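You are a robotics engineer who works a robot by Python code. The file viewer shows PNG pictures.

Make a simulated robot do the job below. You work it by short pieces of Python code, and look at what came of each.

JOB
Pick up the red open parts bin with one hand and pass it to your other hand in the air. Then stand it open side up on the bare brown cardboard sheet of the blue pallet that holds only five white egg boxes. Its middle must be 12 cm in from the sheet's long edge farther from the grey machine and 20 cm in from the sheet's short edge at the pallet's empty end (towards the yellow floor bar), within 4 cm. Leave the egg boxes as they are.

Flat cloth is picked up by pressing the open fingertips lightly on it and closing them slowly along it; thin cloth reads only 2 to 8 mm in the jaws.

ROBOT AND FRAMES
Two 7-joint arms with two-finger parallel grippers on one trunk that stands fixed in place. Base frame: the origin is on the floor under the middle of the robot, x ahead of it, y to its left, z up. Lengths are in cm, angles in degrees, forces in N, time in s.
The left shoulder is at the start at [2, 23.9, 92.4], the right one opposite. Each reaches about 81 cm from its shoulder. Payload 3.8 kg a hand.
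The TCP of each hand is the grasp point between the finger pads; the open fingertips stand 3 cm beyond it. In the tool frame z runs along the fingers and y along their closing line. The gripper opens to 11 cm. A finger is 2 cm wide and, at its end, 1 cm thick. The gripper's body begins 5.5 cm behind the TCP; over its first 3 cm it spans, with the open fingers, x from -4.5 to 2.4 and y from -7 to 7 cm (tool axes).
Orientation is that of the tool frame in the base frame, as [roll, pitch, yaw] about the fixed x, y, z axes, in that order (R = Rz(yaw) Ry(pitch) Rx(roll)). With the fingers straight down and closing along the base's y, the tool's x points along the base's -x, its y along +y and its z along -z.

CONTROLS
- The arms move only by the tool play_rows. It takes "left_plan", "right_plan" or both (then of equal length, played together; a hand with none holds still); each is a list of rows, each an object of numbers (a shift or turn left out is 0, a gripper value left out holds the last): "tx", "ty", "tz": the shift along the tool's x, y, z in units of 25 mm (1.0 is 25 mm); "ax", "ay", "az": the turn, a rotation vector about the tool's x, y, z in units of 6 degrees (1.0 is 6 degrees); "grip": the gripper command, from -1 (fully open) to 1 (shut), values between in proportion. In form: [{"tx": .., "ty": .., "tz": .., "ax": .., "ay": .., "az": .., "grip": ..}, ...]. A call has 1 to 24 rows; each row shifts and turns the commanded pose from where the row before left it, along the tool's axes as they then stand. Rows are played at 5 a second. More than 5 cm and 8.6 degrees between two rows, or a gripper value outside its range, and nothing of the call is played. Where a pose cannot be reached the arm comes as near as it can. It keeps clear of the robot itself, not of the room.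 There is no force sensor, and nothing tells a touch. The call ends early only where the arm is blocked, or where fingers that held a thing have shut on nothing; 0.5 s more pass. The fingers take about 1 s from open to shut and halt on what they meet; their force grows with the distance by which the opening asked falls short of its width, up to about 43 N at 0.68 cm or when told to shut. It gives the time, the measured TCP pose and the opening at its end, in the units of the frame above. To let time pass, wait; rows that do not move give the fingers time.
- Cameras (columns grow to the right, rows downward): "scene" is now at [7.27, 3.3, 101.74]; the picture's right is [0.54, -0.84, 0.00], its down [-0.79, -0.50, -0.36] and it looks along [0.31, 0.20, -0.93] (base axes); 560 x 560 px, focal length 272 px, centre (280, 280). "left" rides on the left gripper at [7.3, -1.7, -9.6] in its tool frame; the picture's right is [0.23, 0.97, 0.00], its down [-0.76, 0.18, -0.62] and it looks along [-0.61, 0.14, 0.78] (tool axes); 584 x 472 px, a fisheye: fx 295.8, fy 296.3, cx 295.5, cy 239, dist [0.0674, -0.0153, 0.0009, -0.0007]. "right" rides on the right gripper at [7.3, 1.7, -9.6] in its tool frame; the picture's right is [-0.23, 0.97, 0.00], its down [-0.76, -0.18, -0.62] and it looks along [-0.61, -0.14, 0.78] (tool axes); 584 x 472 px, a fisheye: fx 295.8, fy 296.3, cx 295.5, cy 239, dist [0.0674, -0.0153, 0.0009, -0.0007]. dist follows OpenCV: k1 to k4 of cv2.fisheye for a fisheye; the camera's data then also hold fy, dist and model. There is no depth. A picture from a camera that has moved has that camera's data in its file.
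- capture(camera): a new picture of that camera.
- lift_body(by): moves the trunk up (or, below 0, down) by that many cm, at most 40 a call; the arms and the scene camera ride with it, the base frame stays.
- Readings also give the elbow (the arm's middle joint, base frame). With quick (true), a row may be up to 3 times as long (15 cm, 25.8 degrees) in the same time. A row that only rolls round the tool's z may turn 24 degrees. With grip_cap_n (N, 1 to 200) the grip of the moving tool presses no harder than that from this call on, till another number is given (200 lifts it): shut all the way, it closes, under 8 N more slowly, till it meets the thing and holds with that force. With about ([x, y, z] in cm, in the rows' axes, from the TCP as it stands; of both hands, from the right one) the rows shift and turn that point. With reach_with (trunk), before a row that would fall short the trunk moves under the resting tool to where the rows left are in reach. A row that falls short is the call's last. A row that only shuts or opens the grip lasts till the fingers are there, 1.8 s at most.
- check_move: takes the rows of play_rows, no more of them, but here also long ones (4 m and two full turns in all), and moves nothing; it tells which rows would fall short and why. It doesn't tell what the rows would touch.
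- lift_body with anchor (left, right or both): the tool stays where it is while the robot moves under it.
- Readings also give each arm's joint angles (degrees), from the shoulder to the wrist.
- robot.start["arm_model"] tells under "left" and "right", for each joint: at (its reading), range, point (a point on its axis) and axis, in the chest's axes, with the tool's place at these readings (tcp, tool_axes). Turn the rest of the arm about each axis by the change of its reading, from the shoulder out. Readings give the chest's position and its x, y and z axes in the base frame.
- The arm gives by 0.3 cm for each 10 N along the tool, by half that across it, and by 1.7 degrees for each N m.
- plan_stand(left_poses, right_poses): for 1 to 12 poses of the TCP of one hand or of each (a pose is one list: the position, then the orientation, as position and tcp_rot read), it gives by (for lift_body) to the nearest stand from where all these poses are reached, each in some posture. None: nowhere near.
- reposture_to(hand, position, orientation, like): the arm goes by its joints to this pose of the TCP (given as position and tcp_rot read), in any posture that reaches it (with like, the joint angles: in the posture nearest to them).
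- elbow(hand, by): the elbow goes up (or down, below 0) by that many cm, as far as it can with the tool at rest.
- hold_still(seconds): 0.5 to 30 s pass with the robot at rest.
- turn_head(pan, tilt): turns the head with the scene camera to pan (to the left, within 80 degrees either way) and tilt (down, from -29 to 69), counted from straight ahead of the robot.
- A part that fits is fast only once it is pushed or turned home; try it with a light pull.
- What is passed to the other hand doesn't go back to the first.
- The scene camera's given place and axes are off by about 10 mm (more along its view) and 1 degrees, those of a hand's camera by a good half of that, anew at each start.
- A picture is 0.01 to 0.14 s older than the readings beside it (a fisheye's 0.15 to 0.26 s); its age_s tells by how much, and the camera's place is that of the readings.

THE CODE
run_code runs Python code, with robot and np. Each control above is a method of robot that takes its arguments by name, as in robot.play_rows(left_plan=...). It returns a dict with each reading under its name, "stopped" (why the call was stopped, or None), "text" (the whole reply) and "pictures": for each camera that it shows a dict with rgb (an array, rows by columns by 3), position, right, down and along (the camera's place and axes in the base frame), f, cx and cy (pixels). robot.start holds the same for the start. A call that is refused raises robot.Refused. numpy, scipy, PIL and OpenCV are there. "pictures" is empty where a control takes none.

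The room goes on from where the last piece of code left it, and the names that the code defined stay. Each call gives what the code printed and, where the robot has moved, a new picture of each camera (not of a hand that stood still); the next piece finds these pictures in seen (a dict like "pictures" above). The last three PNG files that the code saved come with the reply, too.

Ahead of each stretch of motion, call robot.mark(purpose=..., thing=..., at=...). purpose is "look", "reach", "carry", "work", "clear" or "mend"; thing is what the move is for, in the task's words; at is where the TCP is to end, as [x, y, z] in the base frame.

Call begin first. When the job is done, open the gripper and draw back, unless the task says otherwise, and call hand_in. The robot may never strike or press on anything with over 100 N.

Request:
begin()

```text
The code runs in /workdir/runs/start0.
time_s: 0.0
left_position: [38.97, 41.59, 59.97]
left_tcp_rot: [-180.0, 0.0, 180.0]
left_gripper_width: 11.01
left_joint angles: [21.1, 60.1, -24.7, 103.4, 62.8, -95.6, 23.9]
left_elbow: [10.98, 50.96, 77.43]
right_position: [48.47, 4.5, 65.68]
right_tcp_rot: [180.0, 0.0, -180.0]
right_gripper_width: 10.98
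right_joint angles: [72.4, 0.2, -76.8, 67.1, -111.4, 94.7, -116.0]
right_elbow: [32.93, -21.03, 83.24]
trunk travel left (down, up): [-2.1, 54.9]
chest position: [0.1, 0.1, 92.41]
chest axes: [[1.0, 0.0, 0.0], [0.0, 1.0, 0.0], [0.0, 0.0, 1.0]]
head pan, tilt: [32.6, 68.8]
at 0 s; pictures: scene, right, left
```

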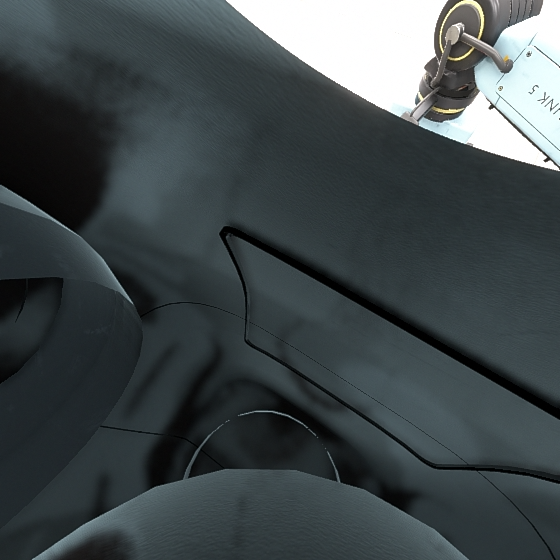

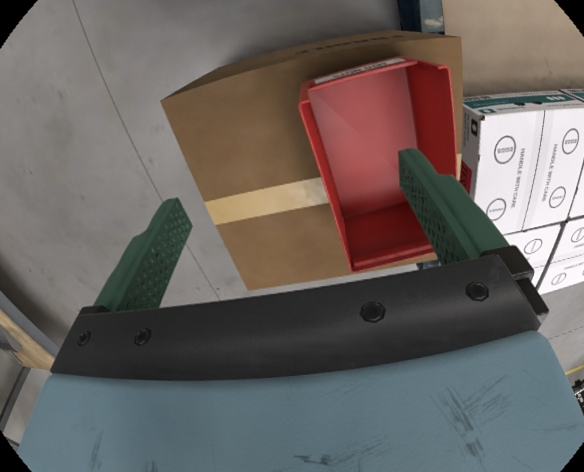

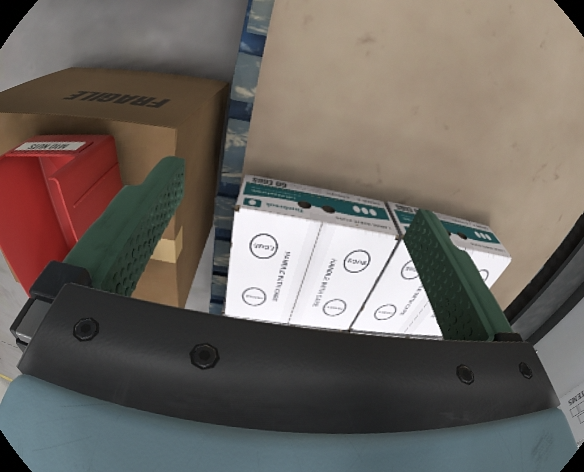

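```python
import json
print({k:v for k,v in robot.start.items() if k not in('pictures','text')})
for c,p in robot.start['pictures'].items(): print(c,{k:v for k,v in p.items() if k!='rgb'})
robot.mark(purpose="look",thing="red parts bin and pallet",at=[48.47,4.5,65.68])
r=robot.turn_head(pan=20,tilt=35)
print(r['text'])
```

```text
{'stopped': None, 'time_s': 0.0, 'left_position': [38.97, 41.59, 59.97], 'left_tcp_rot': [-180.0, 0.0, 180.0], 'left_gripper_width': 11.01, 'left_joint angles': [21.1, 60.1, -24.7, 103.4, 62.8, -95.6, 23.9], 'left_elbow': [10.98, 50.96, 77.43], 'right_position': [48.47, 4.5, 65.68], 'right_tcp_rot': [180.0, 0.0, -180.0], 'right_gripper_width': 10.98, 'right_joint angles': [72.4, 0.2, -76.8, 67.1, -111.4, 94.7, -116.0], 'right_elbow': [32.93, -21.03, 83.24], 'trunk travel left (down, up)': [-2.1, 54.9], 'chest position': [0.1, 0.1, 92.41], 'chest axes': [[1.0, 0.0, 0.0], [0.0, 1.0, 0.0], [0.0, 0.0, 1.0]], 'head pan, tilt': [32.6, 68.8], 'arm_model': {'left': {'at': [21.11, 60.06, -24.7, 103.4, 62.77, -95.6, 23.93], 'range': [[-66.0, 170.0], [-23.0, 147.0], [-147.0, 147.0], [2.0, 144.0], [-164.0, 164.0], [-115.0, 115.0], [-172.0, 172.0]], 'point': [[2.0, 16.98, 0.0], [2.0, 23.88, 0.0], [3.74, 32.26, -4.5], [10.69, 51.2, -15.04], [20.54, 49.71, -15.46], [38.95, 41.54, -13.49], [38.95, 41.54, -18.99]], 'axis': [[0.0, -1.0, 0.0], [0.9329, 0.0, 0.3602], [-0.1798, -0.8665, 0.4656], [-0.1063, -0.4535, -0.8849], [-0.9097, 0.4037, -0.0975], [-0.4056, -0.914, 0.0], [0.0001, 0.0, 1.0]], 'slides': [False, False, False, False, False, False, False], 'tcp': [38.95, 41.54, -32.49], 'tool_axes': [[-1.0, -0.0001, 0.0001], [-0.0001, 1.0, 0.0], [-0.0001, 0.0, -1.0]]}, 'right': {'at': [72.36, 0.18, -76.77, 67.13, -111.4, 94.73, -116.0], 'range': [[-66.0, 170.0], [-23.0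, 147.0], [-147.0, 147.0], [2.0, 144.0], [-164.0, 164.0], [-115.0, 115.0], [-172.0, 172.0]], 'point': [[2.0, -16.98, 0.0], [2.0, -23.88, 0.0], [11.22, -23.91, -2.93], [32.94, -21.1, -9.12], [39.61, -13.7, -9.42], [48.46, 4.42, -7.75], [48.46, 4.42, -13.25]], 'axis': [[0.0, -1.0, 0.0], [-0.303, 0.0, -0.953], [0.953, -0.0032, -0.303], [0.2942, -0.2289, 0.9279], [0.437, 0.8957, 0.0824], [-0.8987, 0.4385, -0.0001], [0.0001, -0.0001, -1.0]], 'slides': [False, False, False, False, False, False, False], 'tcp': [48.46, 4.42, -26.75], 'tool_axes': [[-1.0, 0.0001, -0.0001], [0.0001, 1.0, -0.0001], [0.0001, -0.0001, -1.0]]}}}
scene {'position': array([  7.27,   3.3 , 101.74]), 'right': array([ 0.5381, -0.8429,  0.    ]), 'down': array([-0.7856, -0.5016, -0.3624]), 'along': array([ 0.3054,  0.195 , -0.932 ]), 'f': 272.2, 'cx': 280.0, 'cy': 280.0, 'age_s': 0.033}
right {'position': array([41.19,  6.01, 75.25]), 'right': array([ 2.255e-01,  9.742e-01, -9.000e-04]), 'down': array([ 0.7621, -0.1759,  0.623 ]), 'along': array([ 0.6069, -0.1411, -0.7822]), 'f': 295.8, 'cx': 295.5, 'cy': 239.0, 'fy': 296.3, 'dist': array([ 0.0674, -0.0153,  0.0009, -0.0007]), 'model': 'fisheye', 'age_s': 0.208}
left {'position': array([31.69, 39.94, 69.53]), 'right': array([-2.262e-01,  9.741e-01,  3.000e-04]), 'down': array([0.7619, 0.1767, 0.6231]), 'along': array([ 0.6069,  0.1412, -0.7822]), 'f': 295.8, 'cx': 295.5, 'cy': 239.0, 'fy': 296.3, 'dist': array([ 0.0674, -0.0153,  0.0009, -0.0007]), 'model': 'fisheye', 'age_s': 0.223}
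time_s: 1.4
left_position: [38.97, 41.59, 59.96]
left_tcp_rot: [-180.0, 0.0, 180.0]
left_gripper_width: 11.01
left_joint angles: [21.1, 60.1, -24.7, 103.4, 62.8, -95.6, 23.9]
left_elbow: [10.98, 50.96, 77.43]
right_position: [48.47, 4.5, 65.68]
right_tcp_rot: [180.0, 0.0, -180.0]
right_gripper_width: 10.98
right_joint angles: [72.4, 0.2, -76.8, 67.1, -111.4, 94.7, -116.0]
right_elbow: [32.93, -21.03, 83.24]
trunk travel left (down, up): [-2.1, 54.9]
chest position: [0.1, 0.1, 92.41]
chest axes: [[1.0, 0.0, 0.0], [0.0, 1.0, 0.0], [0.0, 0.0, 1.0]]
head pan, tilt: [20.0, 35.1]
at 1 s; pictures: scene
```

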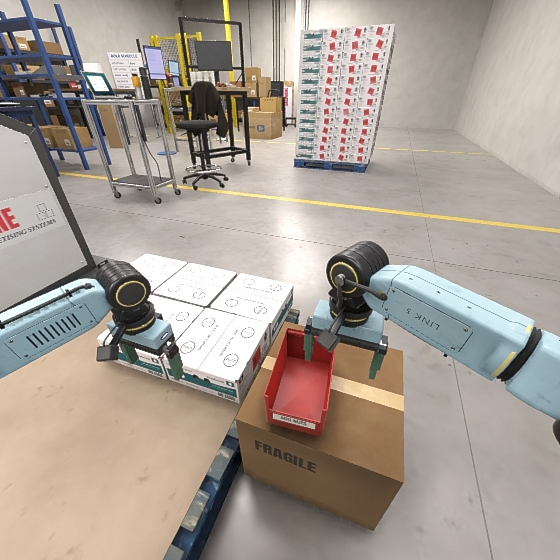

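```python
from PIL import Image
import cv2
P={}
def keep(n,p):
    P[n]=p; print(n,{k:v for k,v in p.items() if k!='rgb'})
def save(p,name,scale=2,box=None):
    im=Image.fromarray(p['rgb'])
    if box: im=im.crop(box)
    im.resize((int(im.width*scale),int(im.height*scale)),Image.BICUBIC).save(name)
keep('s1',seen['scene']);P['r0']=robot.start['pictures']['right'];P['l0']=robot.start['pictures']['left']
save(P['s1'],'s1.png',4,(200,270,440,540))
r=robot.turn_head(pan=75,tilt=40)
keep('s2',r['pictures']['scene']); save(P['s2'],'s2.png')
```

```text
s1 {'position': array([ 11.53,   3.43, 106.63]), 'right': array([ 0.3415, -0.9399,  0.    ]), 'down': array([-0.5404, -0.1964, -0.8181]), 'along': array([ 0.769 ,  0.2794, -0.575 ]), 'f': 272.2, 'cx': 280.0, 'cy': 280.0, 'age_s': 0.024}
Traceback (most recent call last):
  File "code2", line 13, in <module>
    keep('s2',r['pictures']['scene']); save(P['s2'],'s2.png')
              ~~~~~~~~~~~~~^^^^^^^^^
KeyError: 'scene'
at 3 s; pictures: scene, s1.png
```

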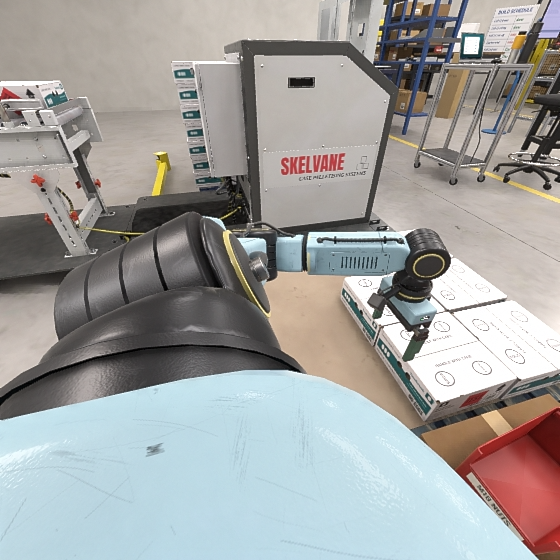

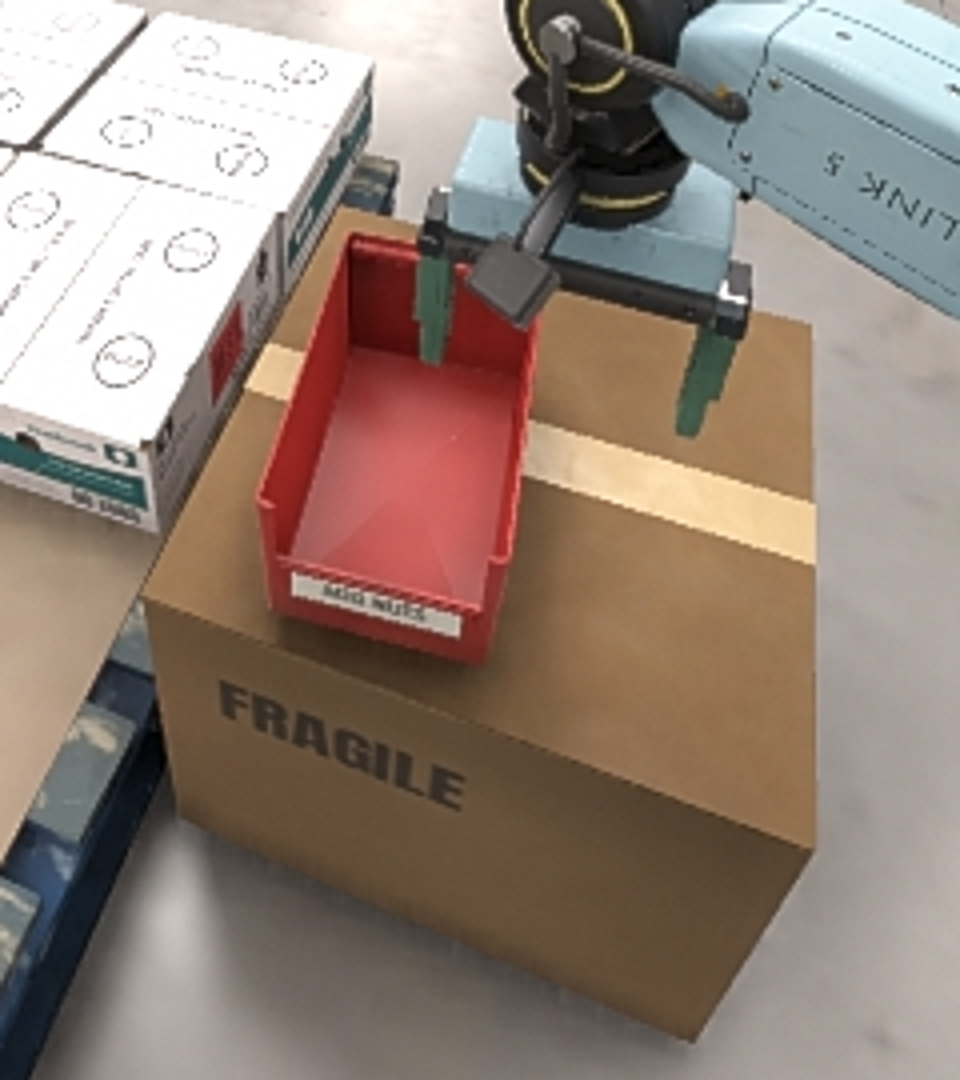

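```python
keep('s2',seen['scene']); save(P['s2'],'s2.png')
save(P['r0'],'r0.png',4,(270,30,500,290))
save(P['l0'],'l0.png',3,(0,0,330,340))
def ray(p,u,v):
    if p.get('model')=='fisheye':
        K=np.array([[p['f'],0,p['cx']],[0,p['fy'],p['cy']],[0,0,1.]])
        xd=(u-p['cx'])/p['f'];yd=(v-p['cy'])/p['fy'];td=np.hypot(xd,yd);t=td;k=p['dist']
        for _ in range(30): t=td/(1+k[0]*t**2+k[1]*t**4+k[2]*t**6+k[3]*t**8)
        d=np.array([np.sin(t)*xd/max(td,1e-9),np.sin(t)*yd/max(td,1e-9),np.cos(t)])
    else:
        d=np.array([(u-p['cx'])/p['f'],(v-p['cy'])/p['f'],1.])
    d=d[0]*np.array(p['right'])+d[1]*np.array(p['down'])+d[2]*np.array(p['along'])
    return np.array(p['position'],float),d/np.linalg.norm(d)
def proj(p,X):
    d=np.array(X,float)-p['position'];x,y,z=d@p['right'],d@p['down'],d@p['along']
    if p.get('model')=='fisheye':
        r=np.hypot(x,y);t=np.arctan2(r,z);k=p['dist'];td=t*(1+k[0]*t**2+k[1]*t**4+k[2]*t**6+k[3]*t**8)
        return np.array([p['cx']+p['f']*td*x/r,p['cy']+p['fy']*td*y/r])
    return np.array([p['cx']+p['f']*x/z,p['cy']+p['f']*y/z])
def onz(p,u,v,z):
    o,d=ray(p,u,v);return o+d*(z-o[2])/d[2]
def tri(*obs):
    A=np.zeros((3,3));b=np.zeros(3);R=[ray(P[n],u,v) for n,u,v in obs]
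    for o,d in R:
        M=np.eye(3)-np.outer(d,d);A+=M;b+=M@o
    X=np.linalg.solve(A,b)
    return X.round(1),[round(float(np.linalg.norm(np.cross(X-o,d))),2) for o,d in R]
np.set_printoptions(suppress=True,precision=2)
```

```text
s2 {'position': array([  4.59,   9.34, 105.81]), 'right': array([ 0.966 , -0.2585,  0.    ]), 'down': array([-0.1658, -0.6198, -0.767 ]), 'along': array([ 0.1983,  0.741 , -0.6416]), 'f': 272.2, 'cx': 280.0, 'cy': 280.0, 'age_s': 0.031}
at 3 s; pictures: s2.png, r0.png, l0.png
```

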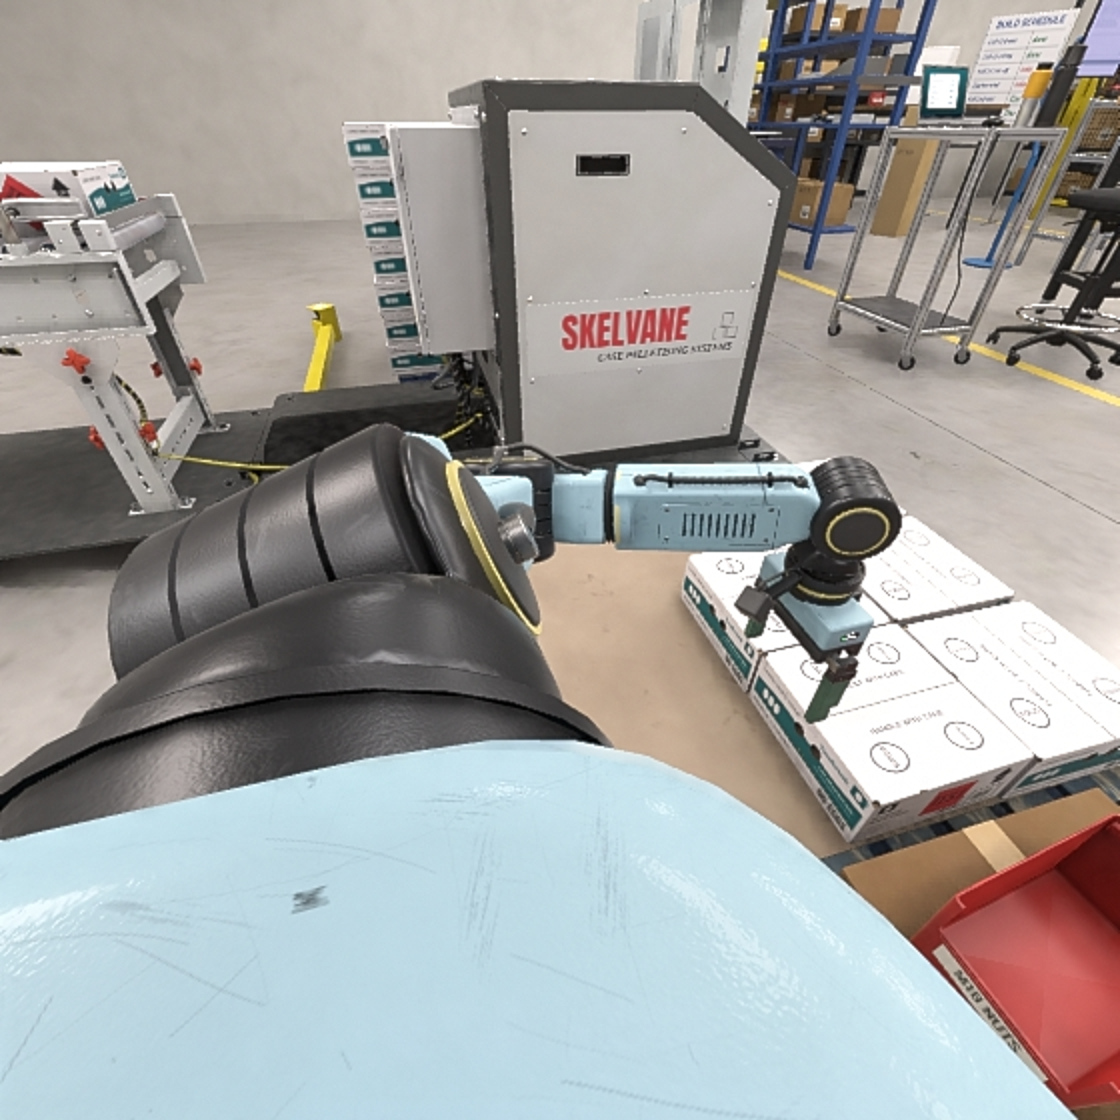

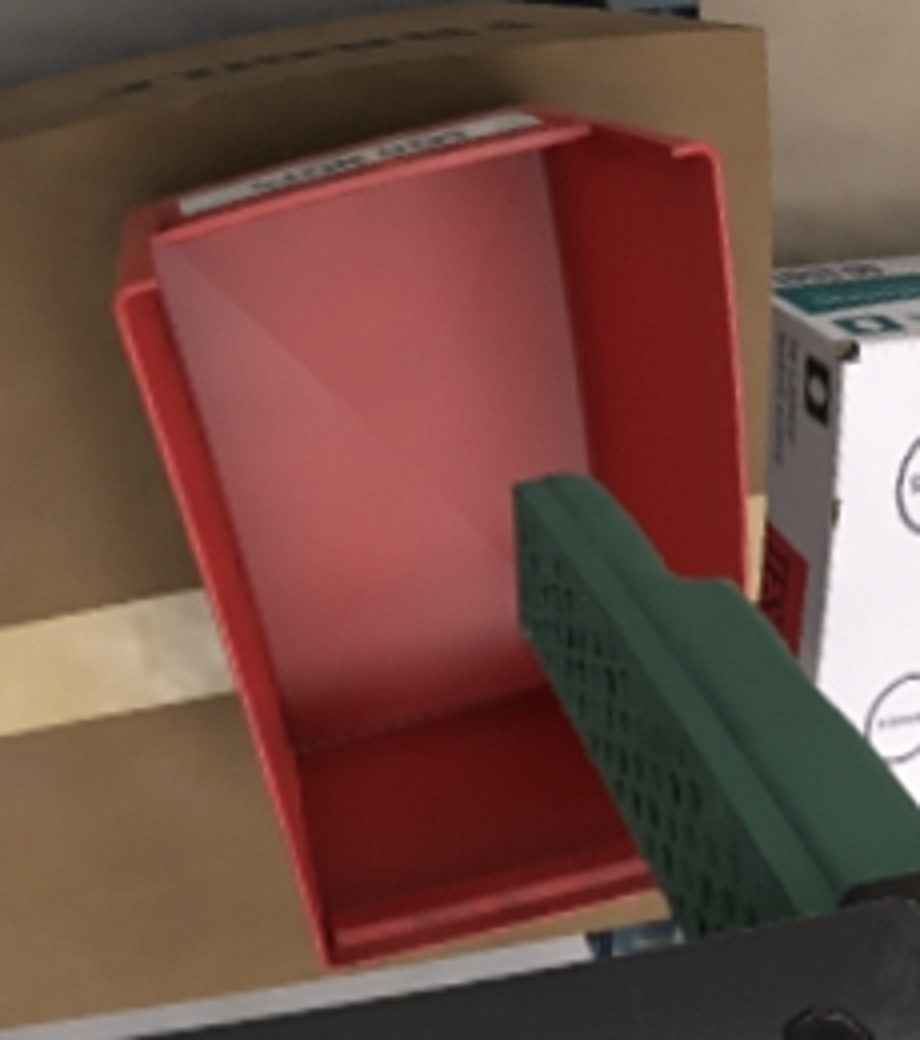

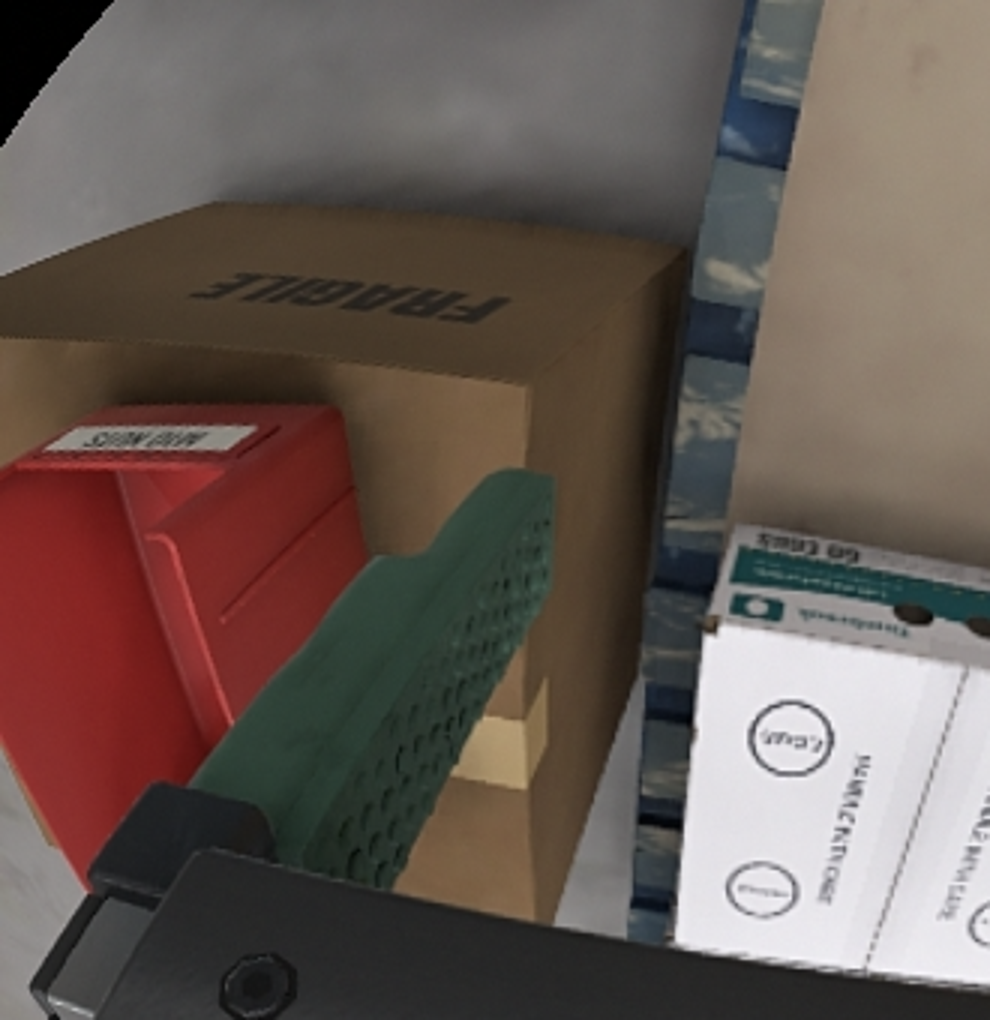

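```python
S=lambda u,v:('s1',200+u/4,270+v/4)
Rr=lambda u,v:('r0',270+u/4,30+v/4)
L=lambda u,v:('l0',u/3,v/3)
S2=lambda u,v:('s2',u/2,v/2)
print('carton NL',tri(S(143,595),Rr(765,28),L(527,385),S2(843,868)))
print('carton NR',tri(S(813,850),('r0',162,100)))
print('carton FR',tri(S(812,325),('r0',248,290)))
print('carton bottom NR',tri(S(695,1042),L(215,202)))
print('carton bottom NL',tri(S(182,820),L(688,250)))
print('bin LF top',tri(S(262,497),Rr(715,150),L(170,540)))
print('bin RF top',tri(S(510,558),Rr(118,295)))
print('bin LF bot',tri(S(272,610),Rr(530,105),L(338,408)))
print('bin RF bot',tri(S(487,662),Rr(128,212),L(108,408)))
print('egg top',tri(S(145,445),Rr(845,350),L(710,625),S2(876,805)))
print('egg bot',tri(S(157,533),L(733,525),S2(850,845)))
for z in (50,51,52,53,54):
  print(z,onz(P['s1'],*S(352,236)[1:],z),onz(P['r0'],*Rr(330,965)[1:],z),onz(P['r0'],*Rr(118,295)[1:],z),onz(P['r0'],*Rr(715,150)[1:],z),onz(P['r0'],*Rr(750,590)[1:],z))
for z in (14,15,16):
  print([onz(P['l0'],u/3,v/3,z) for u,v in[(822,0),(785,180),(750,370),(730,520)]])
  print([onz(P['s1'],u,v,z) for u,v in[(163,559),(200,487),(232,425)]])
```

```text
carton NL (array([44.4, 27.4, 34.5]), [1.0, 0.49, 0.74, 1.15])
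carton NR (array([ 44.5, -15.1,  32. ]), [0.11, 0.11])
carton FR (array([ 85.9, -15.2,  32. ]), [0.32, 0.32])
carton bottom NR (array([ 44.1, -15. ,  -1.2]), [0.97, 0.97])
carton bottom NL (array([44.7, 27.6, -3. ]), [1.18, 1.18])
bin LF top (array([46.1, 19.5, 47.4]), [0.7, 0.04, 0.67])
bin RF top (array([47.9,  4.8, 45.3]), [0.01, 0.01])
bin LF bot (array([46.2, 19.1, 34.8]), [0.89, 0.04, 0.87])
bin RF bot (array([47.5,  5.2, 35. ]), [0.71, 0.18, 0.73])
egg top (array([59.4, 35.7, 26.7]), [1.13, 0.29, 1.19, 1.29])
egg bot (array([59.7, 35.3, 13.4]), [1.65, 1.13, 1.33])
50 [64.98 20.4  50.  ] [67.19  7.06 50.  ] [46.82  5.03 50.  ] [45.69 18.23 50.  ] [56.7  19.33 50.  ]
51 [64.04 20.1  51.  ] [66.16  7.02 51.  ] [46.59  5.07 51.  ] [45.51 17.75 51.  ] [56.09 18.8  51.  ]
52 [63.1 19.8 52. ] [65.13  6.98 52.  ] [46.37  5.11 52.  ] [45.33 17.26 52.  ] [55.48 18.27 52.  ]
53 [62.15 19.5  53.  ] [64.1   6.94 53.  ] [46.15  5.15 53.  ] [45.15 16.78 53.  ] [54.86 17.74 53.  ]
54 [61.21 19.2  54.  ] [63.07  6.89 54.  ] [45.92  5.19 54.  ] [44.97 16.29 54.  ] [54.25 17.22 54.  ]
[array([26.66, 35.16, 14.  ]), array([37.33, 35.22, 14.  ]), array([49.41, 35.2 , 14.  ]), array([60.26, 35.47, 14.  ])]
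[array([16.01, 35.02, 14.  ]), array([31.47, 34.87, 14.  ]), array([50.1 , 34.64, 14.  ])]
[array([26.75, 35.24, 15.  ]), array([37.23, 35.3 , 15.  ]), array([49.09, 35.29, 15.  ]), array([59.75, 35.55, 15.  ])]
[array([15.96, 34.68, 15.  ]), array([31.25, 34.53, 15.  ]), array([49.69, 34.3 , 15.  ])]
[array([26.84, 35.33, 16.  ]), array([37.13, 35.39, 16.  ]), array([48.77, 35.37, 16.  ]), array([59.23, 35.63, 16.  ])]
[array([15.91, 34.34, 16.  ]), array([31.04, 34.19, 16.  ]), array([49.27, 33.96, 16.  ])]
at 3 s; pictures: none, as the robot has not moved
```

```python
r=robot.turn_head(pan=30,tilt=43)
keep('s3',robot.capture(camera='scene')['pictures']['scene']); save(P['s3'],'s3.png')
```

```text
s3 {'position': array([ 10.22,   4.7 , 105.28]), 'right': array([ 0.5 , -0.87,  0.  ]), 'down': array([-0.59, -0.34, -0.73]), 'along': array([ 0.63,  0.37, -0.68]), 'f': 272.2, 'cx': 280.0, 'cy': 280.0, 'age_s': 0.052}
at 5 s; pictures: scene, s3.png
```

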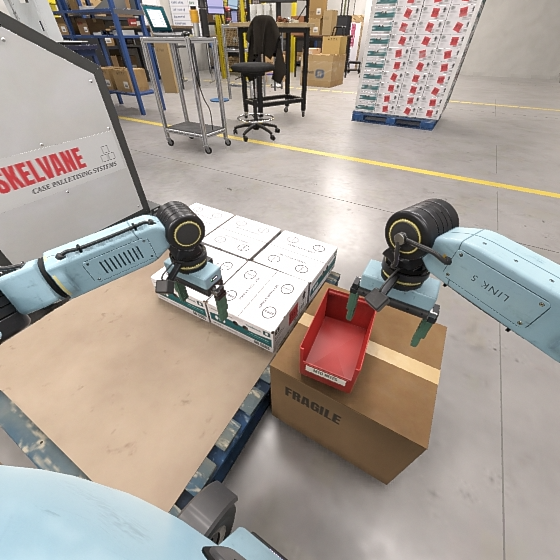

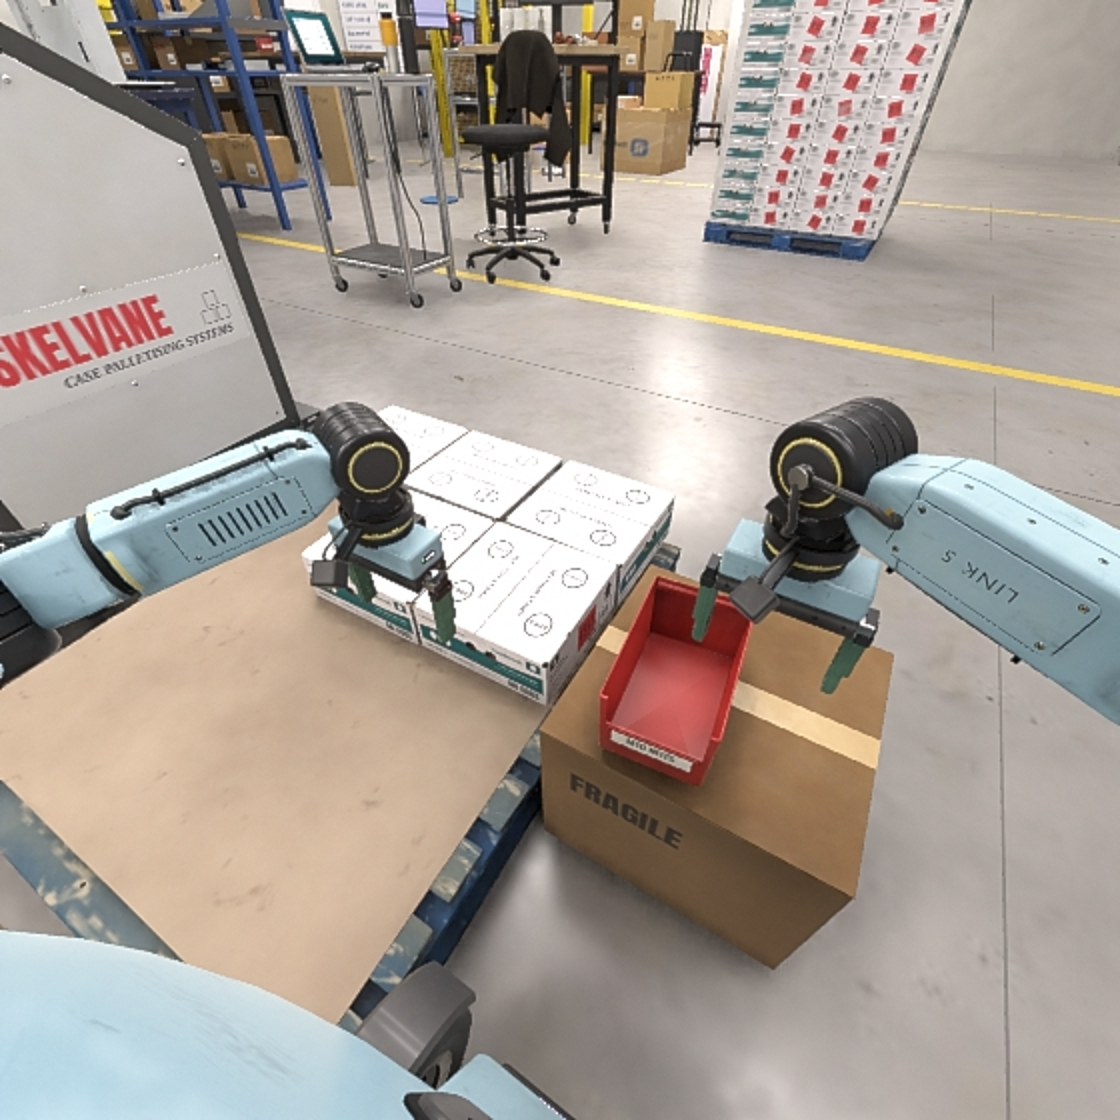

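```python
for z in (13,14,15):
  print([onz(P['s3'],u/2,v/2,z) for u,v in[(2,780),(100,878),(182,960)]],[onz(P['s3'],u/2,v/2,z) for u,v in[(340,1020),(440,872),(535,730)]])
save(P['s3'],'s3a.png',4,(250,240,470,500))
save(P['s3'],'s3b.png',4,(130,190,350,370))
save(P['r0'],'r0.png',2)
```

```text
[array([ -1.04, 109.91,  13.  ]), array([-1.06, 79.36, 13.  ]), array([-1.07, 58.86, 13.  ])] [array([ 5.33, 35.  , 13.  ]), array([25.61, 34.93, 13.  ]), array([53.29, 34.99, 13.  ])]
[array([ -0.92, 108.77,  14.  ]), array([-0.93, 78.55, 14.  ]), array([-0.94, 58.27, 14.  ])] [array([ 5.38, 34.67, 14.  ]), array([25.44, 34.6 , 14.  ]), array([52.82, 34.66, 14.  ])]
[array([ -0.8 , 107.63,  15.  ]), array([-0.81, 77.74, 15.  ]), array([-0.82, 57.69, 15.  ])] [array([ 5.43, 34.34, 15.  ]), array([25.27, 34.27, 15.  ]), array([52.36, 34.33, 15.  ])]
at 5 s; pictures: s3a.png, s3b.png, r0.png
```

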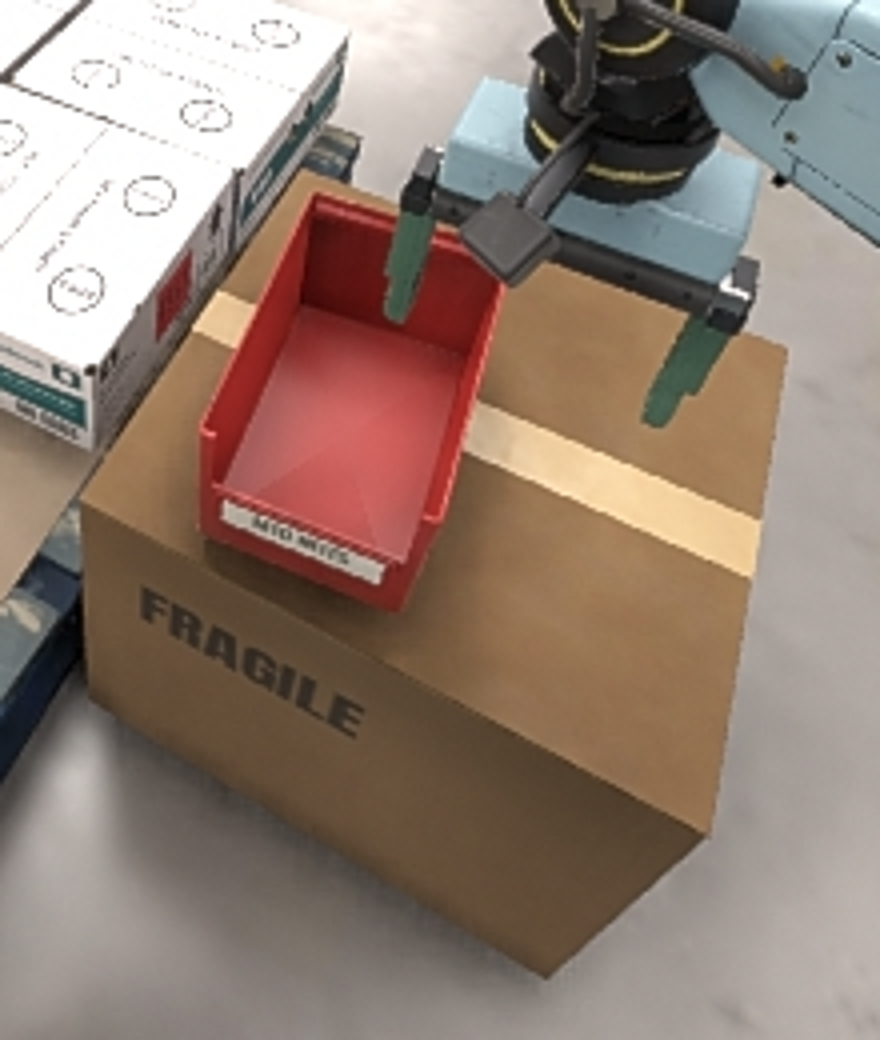

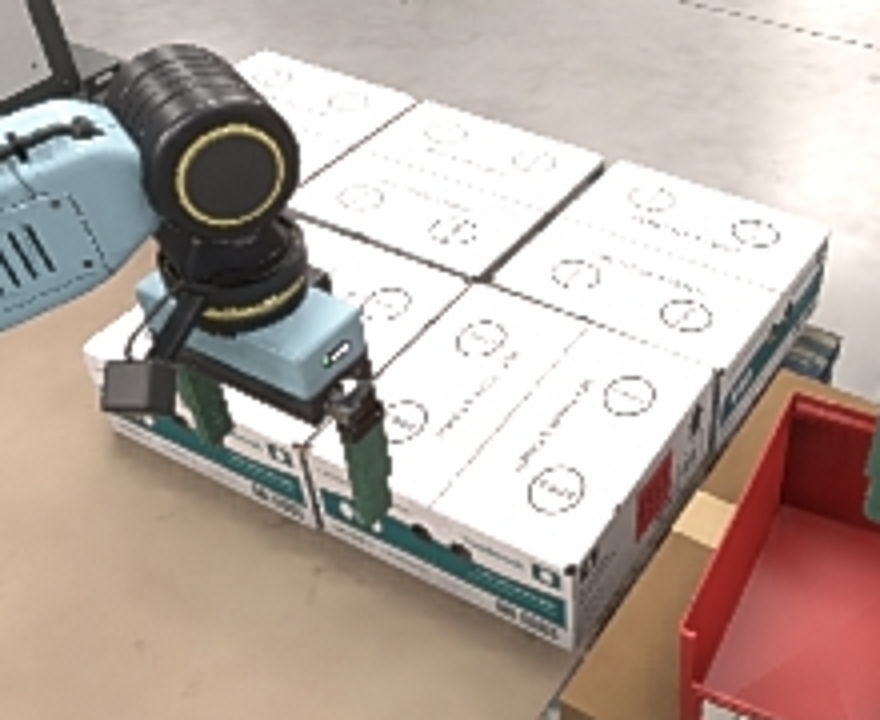

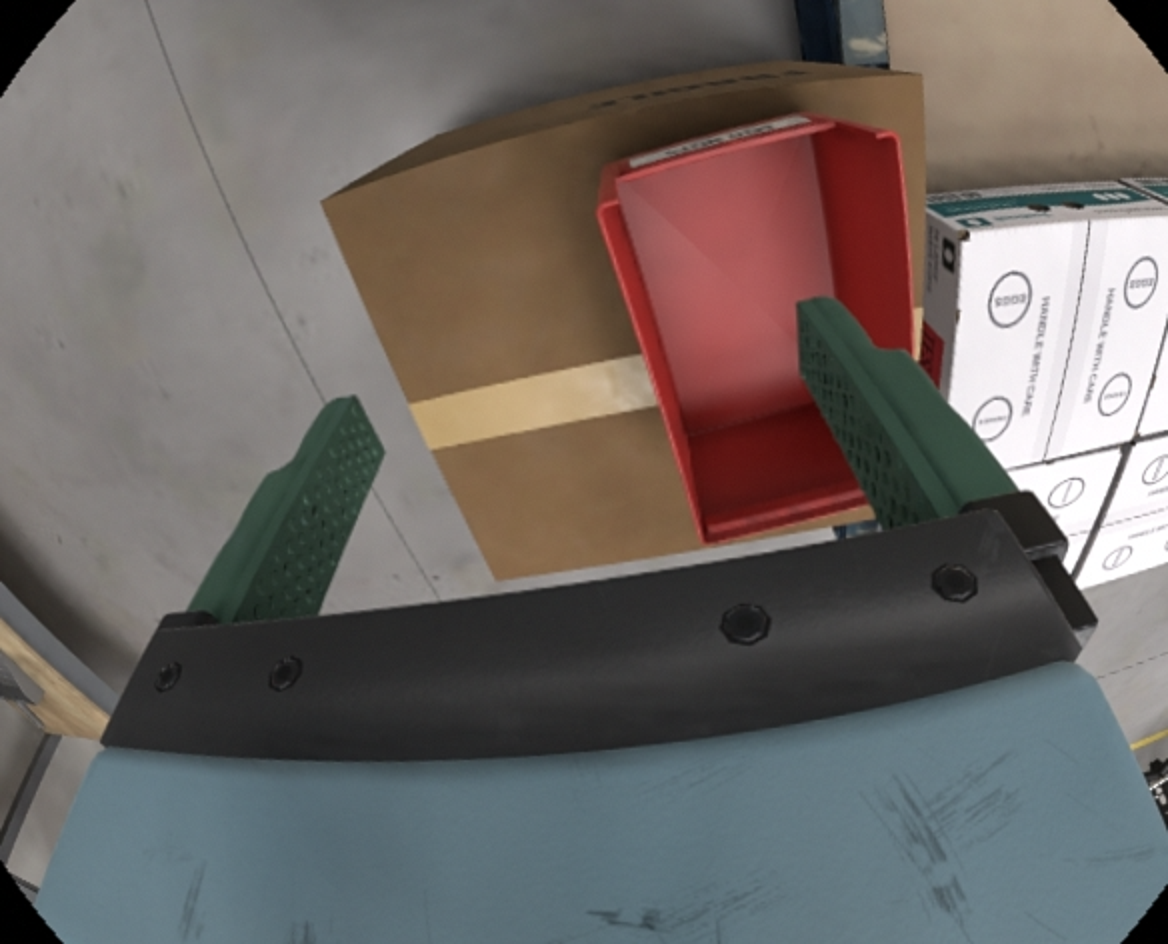

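```python
from scipy.optimize import least_squares
from scipy.spatial.transform import Rotation as Rot
A3=lambda u,v:('s3',250+u/4,240+v/4)
B3=lambda u,v:('s3',130+u/4,190+v/4)
R2=lambda u,v:('r0',u/2,v/2)
obs={
'cNL':[S(143,595),Rr(765,28),L(527,385),S2(843,868),A3(80,498)],
'cNR':[S(813,850),R2(322,202),A3(710,835)],
'cFR':[S(812,325),R2(497,580),A3(787,350)],
'cFL':[S(340,208),A3(303,168),S2(1107,789)],
'bNR':[S(695,1042),L(215,202),A3(548,978),R2(437,135)],
'bNL':[S(182,820),L(688,250),A3(90,697)],
'tR1':[S(815,505),A3(762,522),R2(411,404)],
'tR2':[S(815,565),A3(752,577),R2(431,450)],
'tL1':[S(245,385),A3(192,327),L(527,718),Rr(765,494)],
'tL2':[S(268,344),A3(217,292),L(528,790)],
'LFt':[S(262,497),Rr(715,150),L(170,540),A3(204,428)],
'RFt':[S(510,558),Rr(118,295),A3(441,519)],
'LRt':[S(352,236),A3(316,195)],
'lab1':[S(291,573),A3(222,500),Rr(541,123),L(247,450)],
'lab2':[S(462,616),A3(385,565),Rr(180,213),L(42,450)],
'eggT':[S(145,445),Rr(845,350),L(710,625),S2(876,805),A3(90,370)],
'eggB':[S(157,533),L(733,525),S2(850,845),A3(92,451)],
'e1':[S(123,360),R2(1010,298),L(791,738),S2(890,757),A3(76,289)],
'e2':[S(191,250),R2(992,418),L(762,889),S2(963,735),A3(149,196)],
'e3':[R2(1141,282),('l0',356,261),B3(402,421)],
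'e4':[S(34,208),R2(1115,394),('l0',335,308),B3(481,339),S2(883,653)],
'fRl':[S(433,364),A3(396,321)],'fRr':[S(686,435),A3(654,426)],
'fLr':[B3(370,523),S2(815,720)],'fLl':[B3(216,446),S2(752,637)],
}
known={'fRl':[48.0,10.5,62.7],'fRr':[48.0,-1.5,62.7],'fLr':[38.6,35.6,57],'fLl':[38.6,47.6,57]}
def corr(p,e):
    q=dict(p);M=np.array([p['right'],p['down'],p['along']]).T
    q['position']=np.array(p['position'])+M@e[:3];M=M@Rot.from_rotvec(np.radians(e[3:])).as_matrix()
    q['right'],q['down'],q['along']=M.T;return q
def solve():
    global E,X
    names=list(obs);X0=np.array([known.get(n,tri(*obs[n])[0]) for n in names],float)
    def res(v):
        e={'s':v[:6],'r':v[6:12],'l':v[12:18]};X=dict(zip(names,v[18:].reshape(-1,3)))
        C={n:corr(P[n],e[n[0]]) for n in P};o=[]
        for n in names:
            for c,u,w in obs[n]: o+=list((proj(C[c],X[n])-[u,w])/0.7)
        for n in known:o+=list((X[n]-known[n])/0.4)
        o+=[X['bNR'][2]/.2,X['bNL'][2]/.2]
        o+=[(X[n][2]-X['cNL'][2])/.1 for n in('cNR','cFR','cFL','tR1','tR2','tL1','tL2')]
        o+=[(X[n][2]-X['LFt'][2])/.1 for n in('RFt','LRt')]
        o+=list(e['s']/[.8,.8,1.3,.8,.8,.8])+list(e['r']/.45)+list(e['l']/.45)
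        return np.array(o)
    s=least_squares(res,np.r_[np.zeros(18),X0.ravel()],loss='soft_l1');v=s.x
    E={'s':v[:6],'r':v[6:12],'l':v[12:18]};X=dict(zip(names,v[18:].reshape(-1,3)))
    print(E,np.sqrt(np.mean(s.fun**2)))
    for n in names:print(n,X[n])
solve()
C=lambda n:corr(P[n],E[n[0]])
zs=X['eggB'][2];zt=X['LFt'][2]
print([onz(C('s3'),u/2,v/2,zs) for u,v in[(2,780),(100,878),(182,960),(340,1020),(440,872),(535,730)]])
print([onz(C('l0'),u/3,v/3,zs) for u,v in[(822,0),(785,180),(750,370),(730,520)]])
print([onz(C('r0'),*Rr(*q)[1:],zt) for q in[(330,965),(220,630),(748,580),(650,888)]])
```

```text
{'s': array([ 0.19, -0.21,  1.29,  0.81, -0.03, -0.06]), 'r': array([ 0.72,  0.53,  0.07, -0.54, -0.23,  0.02]), 'l': array([-0.17,  0.22,  0.72,  0.38,  0.29, -0.08])} 2.435066692863161
cNL [45.26 28.15 34.87]
cNR [ 45.3  -13.8   34.85]
cFR [ 85.05 -13.86  34.86]
cFL [85.51 27.75 34.87]
bNR [ 45.25 -13.79   0.04]
bNL [45.35 27.97 -0.01]
tR1 [ 64.22 -14.18  34.9 ]
tR2 [ 66.66 -13.68  34.84]
tL1 [62.96 28.25 34.85]
tL2 [67.75 28.22 34.88]
LFt [47.02 19.92 47.61]
RFt [48.28  5.35 47.62]
LRt [69.48 21.77 47.61]
lab1 [47.18 18.1  40.26]
lab2 [47.8   7.31 41.28]
eggT [60.44 36.47 26.75]
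eggB [59.81 36.04 15.26]
e1 [67.32 42.32 27.14]
e2 [81.75 42.55 27.12]
e3 [67.01 60.33 27.25]
e4 [81.63 60.88 27.07]
fRl [47.87 10.53 62.59]
fRr [47.9  -1.57 62.62]
fLr [38.6  35.56 57.13]
fLl [38.62 47.53 56.98]
[array([  1.29, 108.1 ,  15.26]), array([ 1.33, 78.19, 15.26]), array([ 1.36, 58.2 , 15.26]), array([ 7.59, 35.03, 15.26]), array([27.29, 35.07, 15.26]), array([54.35, 35.26, 15.26])]
[array([27.08, 35.34, 15.26]), array([37.43, 35.45, 15.26]), array([49.11, 35.49, 15.26]), array([59.56, 35.8 , 15.26])]
[array([71.04,  7.55, 47.61]), array([57.63,  6.04, 47.61]), array([58.94, 21.09, 47.61]), array([70.16, 18.69, 47.61])]
at 5 s; pictures: none, as the robot has not moved
```

```python
obs['tR1']=[S(815,505),A3(762,522),R2(431,450)];obs['tR2']=[S(815,565),A3(752,577),R2(411,404)]
solve()
for n in obs: print(n,[(c,(proj(C(c),X[n])-[u,v]).round(1).tolist()) for c,u,v in obs[n]])
zs=X['eggB'][2];zt=X['LFt'][2]
print([onz(C('s3'),u/2,v/2,zs) for u,v in[(2,780),(100,878),(182,960),(340,1020),(440,872),(535,730)]])
print([onz(C('l0'),u/3,v/3,zs) for u,v in[(822,0),(785,180),(750,370),(730,520)]])
print([onz(C('r0'),*Rr(*q)[1:],zt) for q in[(330,965),(220,630),(748,580),(650,888)]])
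print('base wheel',[onz(C('s3'),u/2,v/2,z) for u,v in[(430,962),(475,995),(358,1030),(480,1055)] for z in (15,20,25)])
```

```text
{'s': array([ 0.18, -0.18,  1.31,  0.82, -0.02, -0.06]), 'r': array([ 0.72,  0.51,  0.06, -0.55, -0.27,  0.04]), 'l': array([-0.13,  0.2 ,  0.72,  0.38,  0.28, -0.09])} 0.5517838894042515
cNL [45.27 28.16 34.82]
cNR [ 45.3  -13.81  34.81]
cFR [ 85.08 -13.89  34.82]
cFL [85.54 27.76 34.83]
bNR [ 45.24 -13.79   0.05]
bNL [45.34 27.98 -0.02]
tR1 [ 67.7  -14.    34.81]
tR2 [ 62.91 -13.89  34.81]
tL1 [62.98 28.26 34.8 ]
tL2 [67.78 28.23 34.83]
LFt [47.02 19.92 47.58]
RFt [48.28  5.35 47.6 ]
LRt [69.48 21.77 47.58]
lab1 [47.19 18.1  40.23]
lab2 [47.79  7.31 41.26]
eggT [60.47 36.48 26.68]
eggB [59.83 36.05 15.21]
e1 [67.37 42.34 27.07]
e2 [81.82 42.57 27.04]
e3 [67.07 60.4  27.15]
e4 [81.73 60.95 26.96]
fRl [47.86 10.53 62.58]
fRr [47.88 -1.56 62.61]
fLr [38.59 35.56 57.12]
fLl [38.61 47.52 56.97]
cNL [('s1', [-0.6, -0.0]), ('r0', [-0.4, -0.3]), ('l0', [0.1, 0.6]), ('s2', [0.3, 0.1]), ('s3', [-0.3, 0.3])]
cNR [('s1', [0.6, -0.2]), ('r0', [0.1, -0.3]), ('s3', [-0.1, -0.1])]
cFR [('s1', [-0.2, 0.1]), ('r0', [-0.1, -0.1]), ('s3', [0.1, -0.3])]
cFL [('s1', [0.9, -0.9]), ('s3', [0.8, 0.0]), ('s2', [-2.1, 0.0])]
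bNR [('s1', [-0.4, 0.2]), ('l0', [0.2, 0.5]), ('s3', [-0.3, 0.3]), ('r0', [-0.4, 0.3])]
bNL [('s1', [-0.3, -0.7]), ('l0', [-0.1, -0.1]), ('s3', [0.0, 0.6])]
tR1 [('s1', [-0.0, -0.3]), ('s3', [0.0, -0.0]), ('r0', [-0.1, -0.1])]
tR2 [('s1', [-0.3, -0.3]), ('s3', [-0.1, 0.2]), ('r0', [-0.3, 0.1])]
tL1 [('s1', [-0.0, 0.6]), ('s3', [0.0, 0.4]), ('l0', [-0.1, 0.9]), ('r0', [0.2, -0.1])]
tL2 [('s1', [0.1, -0.5]), ('s3', [0.4, -0.5]), ('l0', [0.1, -0.8])]
LFt [('s1', [-0.6, 0.2]), ('r0', [-0.3, -0.1]), ('l0', [-0.1, 0.4]), ('s3', [-0.3, -0.3])]
RFt [('s1', [-0.4, 0.4]), ('r0', [0.0, 0.3]), ('s3', [0.0, 0.3])]
LRt [('s1', [-0.1, -0.2]), ('s3', [0.1, 0.2])]
lab1 [('s1', [0.0, 0.3]), ('s3', [0.3, 0.5]), ('r0', [0.6, 0.7]), ('l0', [-0.2, -0.4])]
lab2 [('s1', [0.4, -0.1]), ('s3', [0.5, 0.1]), ('r0', [0.4, -0.1]), ('l0', [-0.0, -0.2])]
eggT [('s1', [0.3, 0.2]), ('r0', [0.2, -0.1]), ('l0', [0.2, -0.3]), ('s2', [0.9, -0.3]), ('s3', [0.3, 0.0])]
eggB [('s1', [0.4, -0.1]), ('l0', [0.0, -0.3]), ('s2', [-0.1, -0.8]), ('s3', [0.5, 0.0])]
e1 [('s1', [0.1, 0.2]), ('r0', [0.1, 0.2]), ('l0', [0.0, 0.0]), ('s2', [0.0, -0.0]), ('s3', [-0.0, 0.2])]
e2 [('s1', [-0.0, 0.3]), ('r0', [0.2, 0.1]), ('l0', [0.1, -0.2]), ('s2', [0.4, 0.0]), ('s3', [-0.1, 0.1])]
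e3 [('r0', [-0.2, -0.1]), ('l0', [-0.1, 0.4]), ('s3', [-0.5, 0.3])]
e4 [('s1', [-0.5, 0.2]), ('r0', [-0.1, 0.1]), ('l0', [-0.2, -0.3]), ('s3', [-0.3, -0.3]), ('s2', [0.4, -0.3])]
fRl [('s1', [-0.1, -0.1]), ('s3', [0.1, 0.0])]
fRr [('s1', [0.1, 0.1]), ('s3', [-0.1, -0.2])]
fLr [('s3', [0.7, -0.7]), ('s2', [-1.3, 0.2])]
fLl [('s3', [0.0, -0.7]), ('s2', [-0.3, 0.4])]
[array([  1.3 , 108.13,  15.21]), array([ 1.34, 78.21, 15.21]), array([ 1.37, 58.22, 15.21]), array([ 7.59, 35.05, 15.21]), array([27.3 , 35.08, 15.21]), array([54.37, 35.28, 15.21])]
[array([27.07, 35.35, 15.21]), array([37.42, 35.46, 15.21]), array([49.11, 35.5 , 15.21]), array([59.57, 35.81, 15.21])]
[array([71.06,  7.54, 47.58]), array([57.63,  6.03, 47.58]), array([58.95, 21.09, 47.58]), array([70.18, 18.68, 47.58])]
base wheel [array([17.99, 29.2 , 15.  ]), array([17.61, 27.86, 20.  ]), array([17.23, 26.51, 25.  ]), array([18.19, 21.83, 15.  ]), array([17.8, 20.9, 20. ]), array([17.41, 19.96, 25.  ]), array([ 8.03, 32.43, 15.  ]), array([ 8.21, 30.91, 20.  ]), array([ 8.39, 29.38, 25.  ]), array([13.81, 17.81, 15.  ]), array([13.67, 17.1 , 20.  ]), array([13.52, 16.39, 25.  ])]
at 5 s; pictures: none, as the robot has not moved
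```

```python
def tric(*o):
    A=np.zeros((3,3));b=np.zeros(3);R=[ray(C(n),u,v) for n,u,v in o]
    for p,d in R:
        M=np.eye(3)-np.outer(d,d);A+=M;b+=M@p
    return np.linalg.solve(A,b)
yaw=5.1;Rb=Rot.from_euler('z',yaw,degrees=True);bc=np.array([58.9,13.65,47.6])
loc=lambda x:Rb.inv().apply(x-bc)
print('LFbot',loc(tric(S(272,610),Rr(530,105),L(338,408))),'RFbot',loc(tric(S(487,662),Rr(128,212),L(108,408))))
def onplane(p,u,v,p0,n):
    o,d=ray(p,u,v);return o+d*((p0-o)@n)/(d@n)
ny=Rb.apply([0,1,0])
print('rib',[loc(onplane(C('l0'),u/3,v/3,bc+7.4*ny,ny)) for u,v in[(222,620),(355,487),(170,540),(228,720),(338,408),(368,555)]])
print('body',[onz(C('s3'),*A3(u,v)[1:],z)-[48.47,4.5,65.68] for u,v in[(490,78),(442,140),(757,168),(738,240)] for z in (75.5,)])
R0=Rot.from_euler('xyz',[180,0,180],degrees=True)
def ori(yaw,tilt): return Rot.from_euler('z',yaw,degrees=True)*Rot.from_euler('y',-tilt,degrees=True)*R0
eul=lambda R:R.as_euler('xyz',degrees=True).tolist()
def state():
    return robot.capture(camera='scene')
def pose(r,h): return np.array(r[h+'_position'],float),Rot.from_euler('xyz',r[h+'_tcp_rot'],degrees=True)
G=lambda w:1-2*w/11.
from math import comb
def path(p0,Ra,ctrl,Rz,n,g=None,rot_end=1.0):
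    pts=np.array([p0]+list(ctrl),float);m=len(pts)-1;t=np.linspace(0,1,400)
    B=sum(comb(m,i)*((1-t)**(m-i)*t**i)[:,None]*pts[i] for i in range(m+1))
    s=np.r_[0,np.cumsum(np.linalg.norm(np.diff(B,axis=0),axis=1))];s=s/max(s[-1],1e-9) if s[-1]>1e-6 else t
    rv=(Ra.inv()*Rz).as_rotvec();rows=[];p,R=np.array(p0,float),Ra
    for k in range(1,n+1):
        e=.5-.5*np.cos(np.pi*k/n);q=np.array([np.interp(e,s,B[:,j]) for j in range(3)])
        er=.5-.5*np.cos(np.pi*min(1,k/n/rot_end));Q=Ra*Rot.from_rotvec(rv*er)
        d=R.inv().apply(q-p)/2.5;a=np.degrees((R.inv()*Q).as_rotvec())/6
        row=dict(zip(('tx','ty','tz','ax','ay','az'),map(float,np.r_[d,a])))
        if g is not None: row['grip']=float(g[0]+(g[1]-g[0])*e)
        rows.append(row);p,R=q,Q
    return rows
Rg=ori(yaw,30);pg=bc+Rb.apply([-5,-7.25,-1.6]);ppre=pg-8*Rg.apply([0,0,1])
print(Rg.apply([0,0,1]),pg,ppre)
r=state();p,R=pose(r,'right')
rows1=path(p,R,[ppre-3*Rg.apply([0,0,1]),ppre],Rg,9,(-1,G(5.5)))
print(robot.check_move(right_plan=rows1+path(ppre,Rg,[pg],Rg,6))['text'])
print(robot.plan_stand(left_poses=[[21.3,54.5,25.5]+eul(ori(0,0)),[48,24.3,56]+eul(ori(5,0))],right_poses=[list(pg)+eul(Rg),[43,9.5,56]+eul(Rg)])['text'])
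```

```text
LFbot [-11.11   6.82 -12.49] RFbot [-10.99  -7.03 -12.46]
rib [array([-7.4 ,  7.4 , -1.33]), array([ -7.58,   7.4 , -11.95]), array([-11.35,   7.4 ,   0.05]), array([-3.99,  7.4 ,  0.06]), array([-11.43,   7.4 , -11.54]), array([ -4.09,   7.4 , -12.06])]
body [array([3.04, 5.41, 9.82]), array([-1.97,  5.94,  9.82]), array([ 2.62, -5.31,  9.82]), array([-1.95, -5.2 ,  9.82])]
[ 0.5   0.04 -0.87] [54.56  5.98 46.  ] [50.58  5.63 52.93]
Traceback (most recent call last):
  File "code9", line 37, in <module>
    r=state();p,R=pose(r,'right')
                  ~~~~^^^^^^^^^^^
  File "code9", line 19, in pose
    def pose(r,h): return np.array(r[h+'_position'],float),Rot.from_euler('xyz',r[h+'_tcp_rot'],degrees=True)
                                   ~^^^^^^^^^^^^^^^
KeyError: 'right_position'
at 5 s; pictures: none, as the robot has not moved
```

```python
cur=robot.start
Rg=ori(yaw,30);pg=bc+Rb.apply([-4.7,-7.25,-1.6]);ppre=pg-8*Rg.apply([0,0,1])
p,R=pose(cur,'right')
rows1=path(p,R,[ppre-3*Rg.apply([0,0,1]),ppre],Rg,8,(-1,G(5.5)))
print(robot.check_move(right_plan=rows1+path(ppre,Rg,[pg],Rg,6))['text'])
print(robot.plan_stand(left_poses=[[21.3,54.5,25.5]+eul(ori(0,0)),[48,24.3,56]+eul(ori(5,0))],right_poses=[pg.tolist()+eul(Rg),[43,9.5,56]+eul(Rg)])['text'])
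```

```text
every row is in reach
by: None
at 5 s; pictures: scene
```

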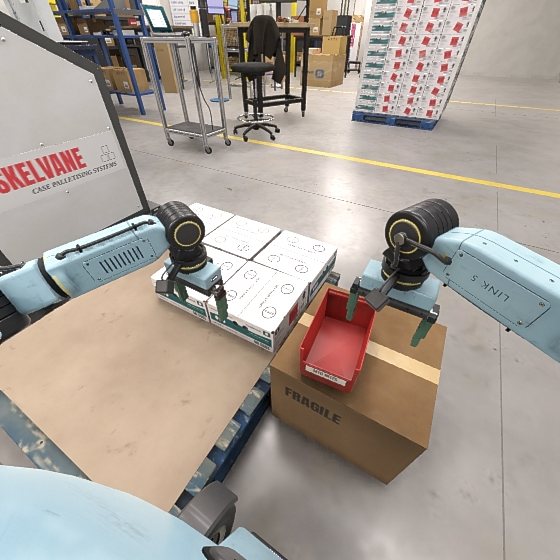

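```python
for nm,kw in [('place',dict(left_poses=[[21.3,54.5,25.5]+eul(ori(0,0))])),('lh',dict(left_poses=[[48,24.3,56]+eul(ori(5,0))])),('pg',dict(right_poses=[pg.tolist()+eul(Rg)])),('rh',dict(right_poses=[[43,9.5,56]+eul(Rg)]))]:
    print(nm,robot.plan_stand(**kw)['text'])
pl,Rl=pose(cur,'left')
rows=path(pl,Rl,[[48,24.3,64]],ori(5,0),3)+path([48,24.3,64],ori(5,0),[[48,24.3,56]],ori(5,0),2)+path([48,24.3,56],ori(5,0),[[21.3,54.5,40]],ori(0,0),8)+path([21.3,54.5,40],ori(0,0),[[21.3,54.5,25]],ori(0,0),8)
print(robot.check_move(left_plan=rows)['text'])
```

```text
place by: None
lh by: 0.0
pg by: None
rh by: 0.0
every row is in reach
at 5 s; pictures: scene
```

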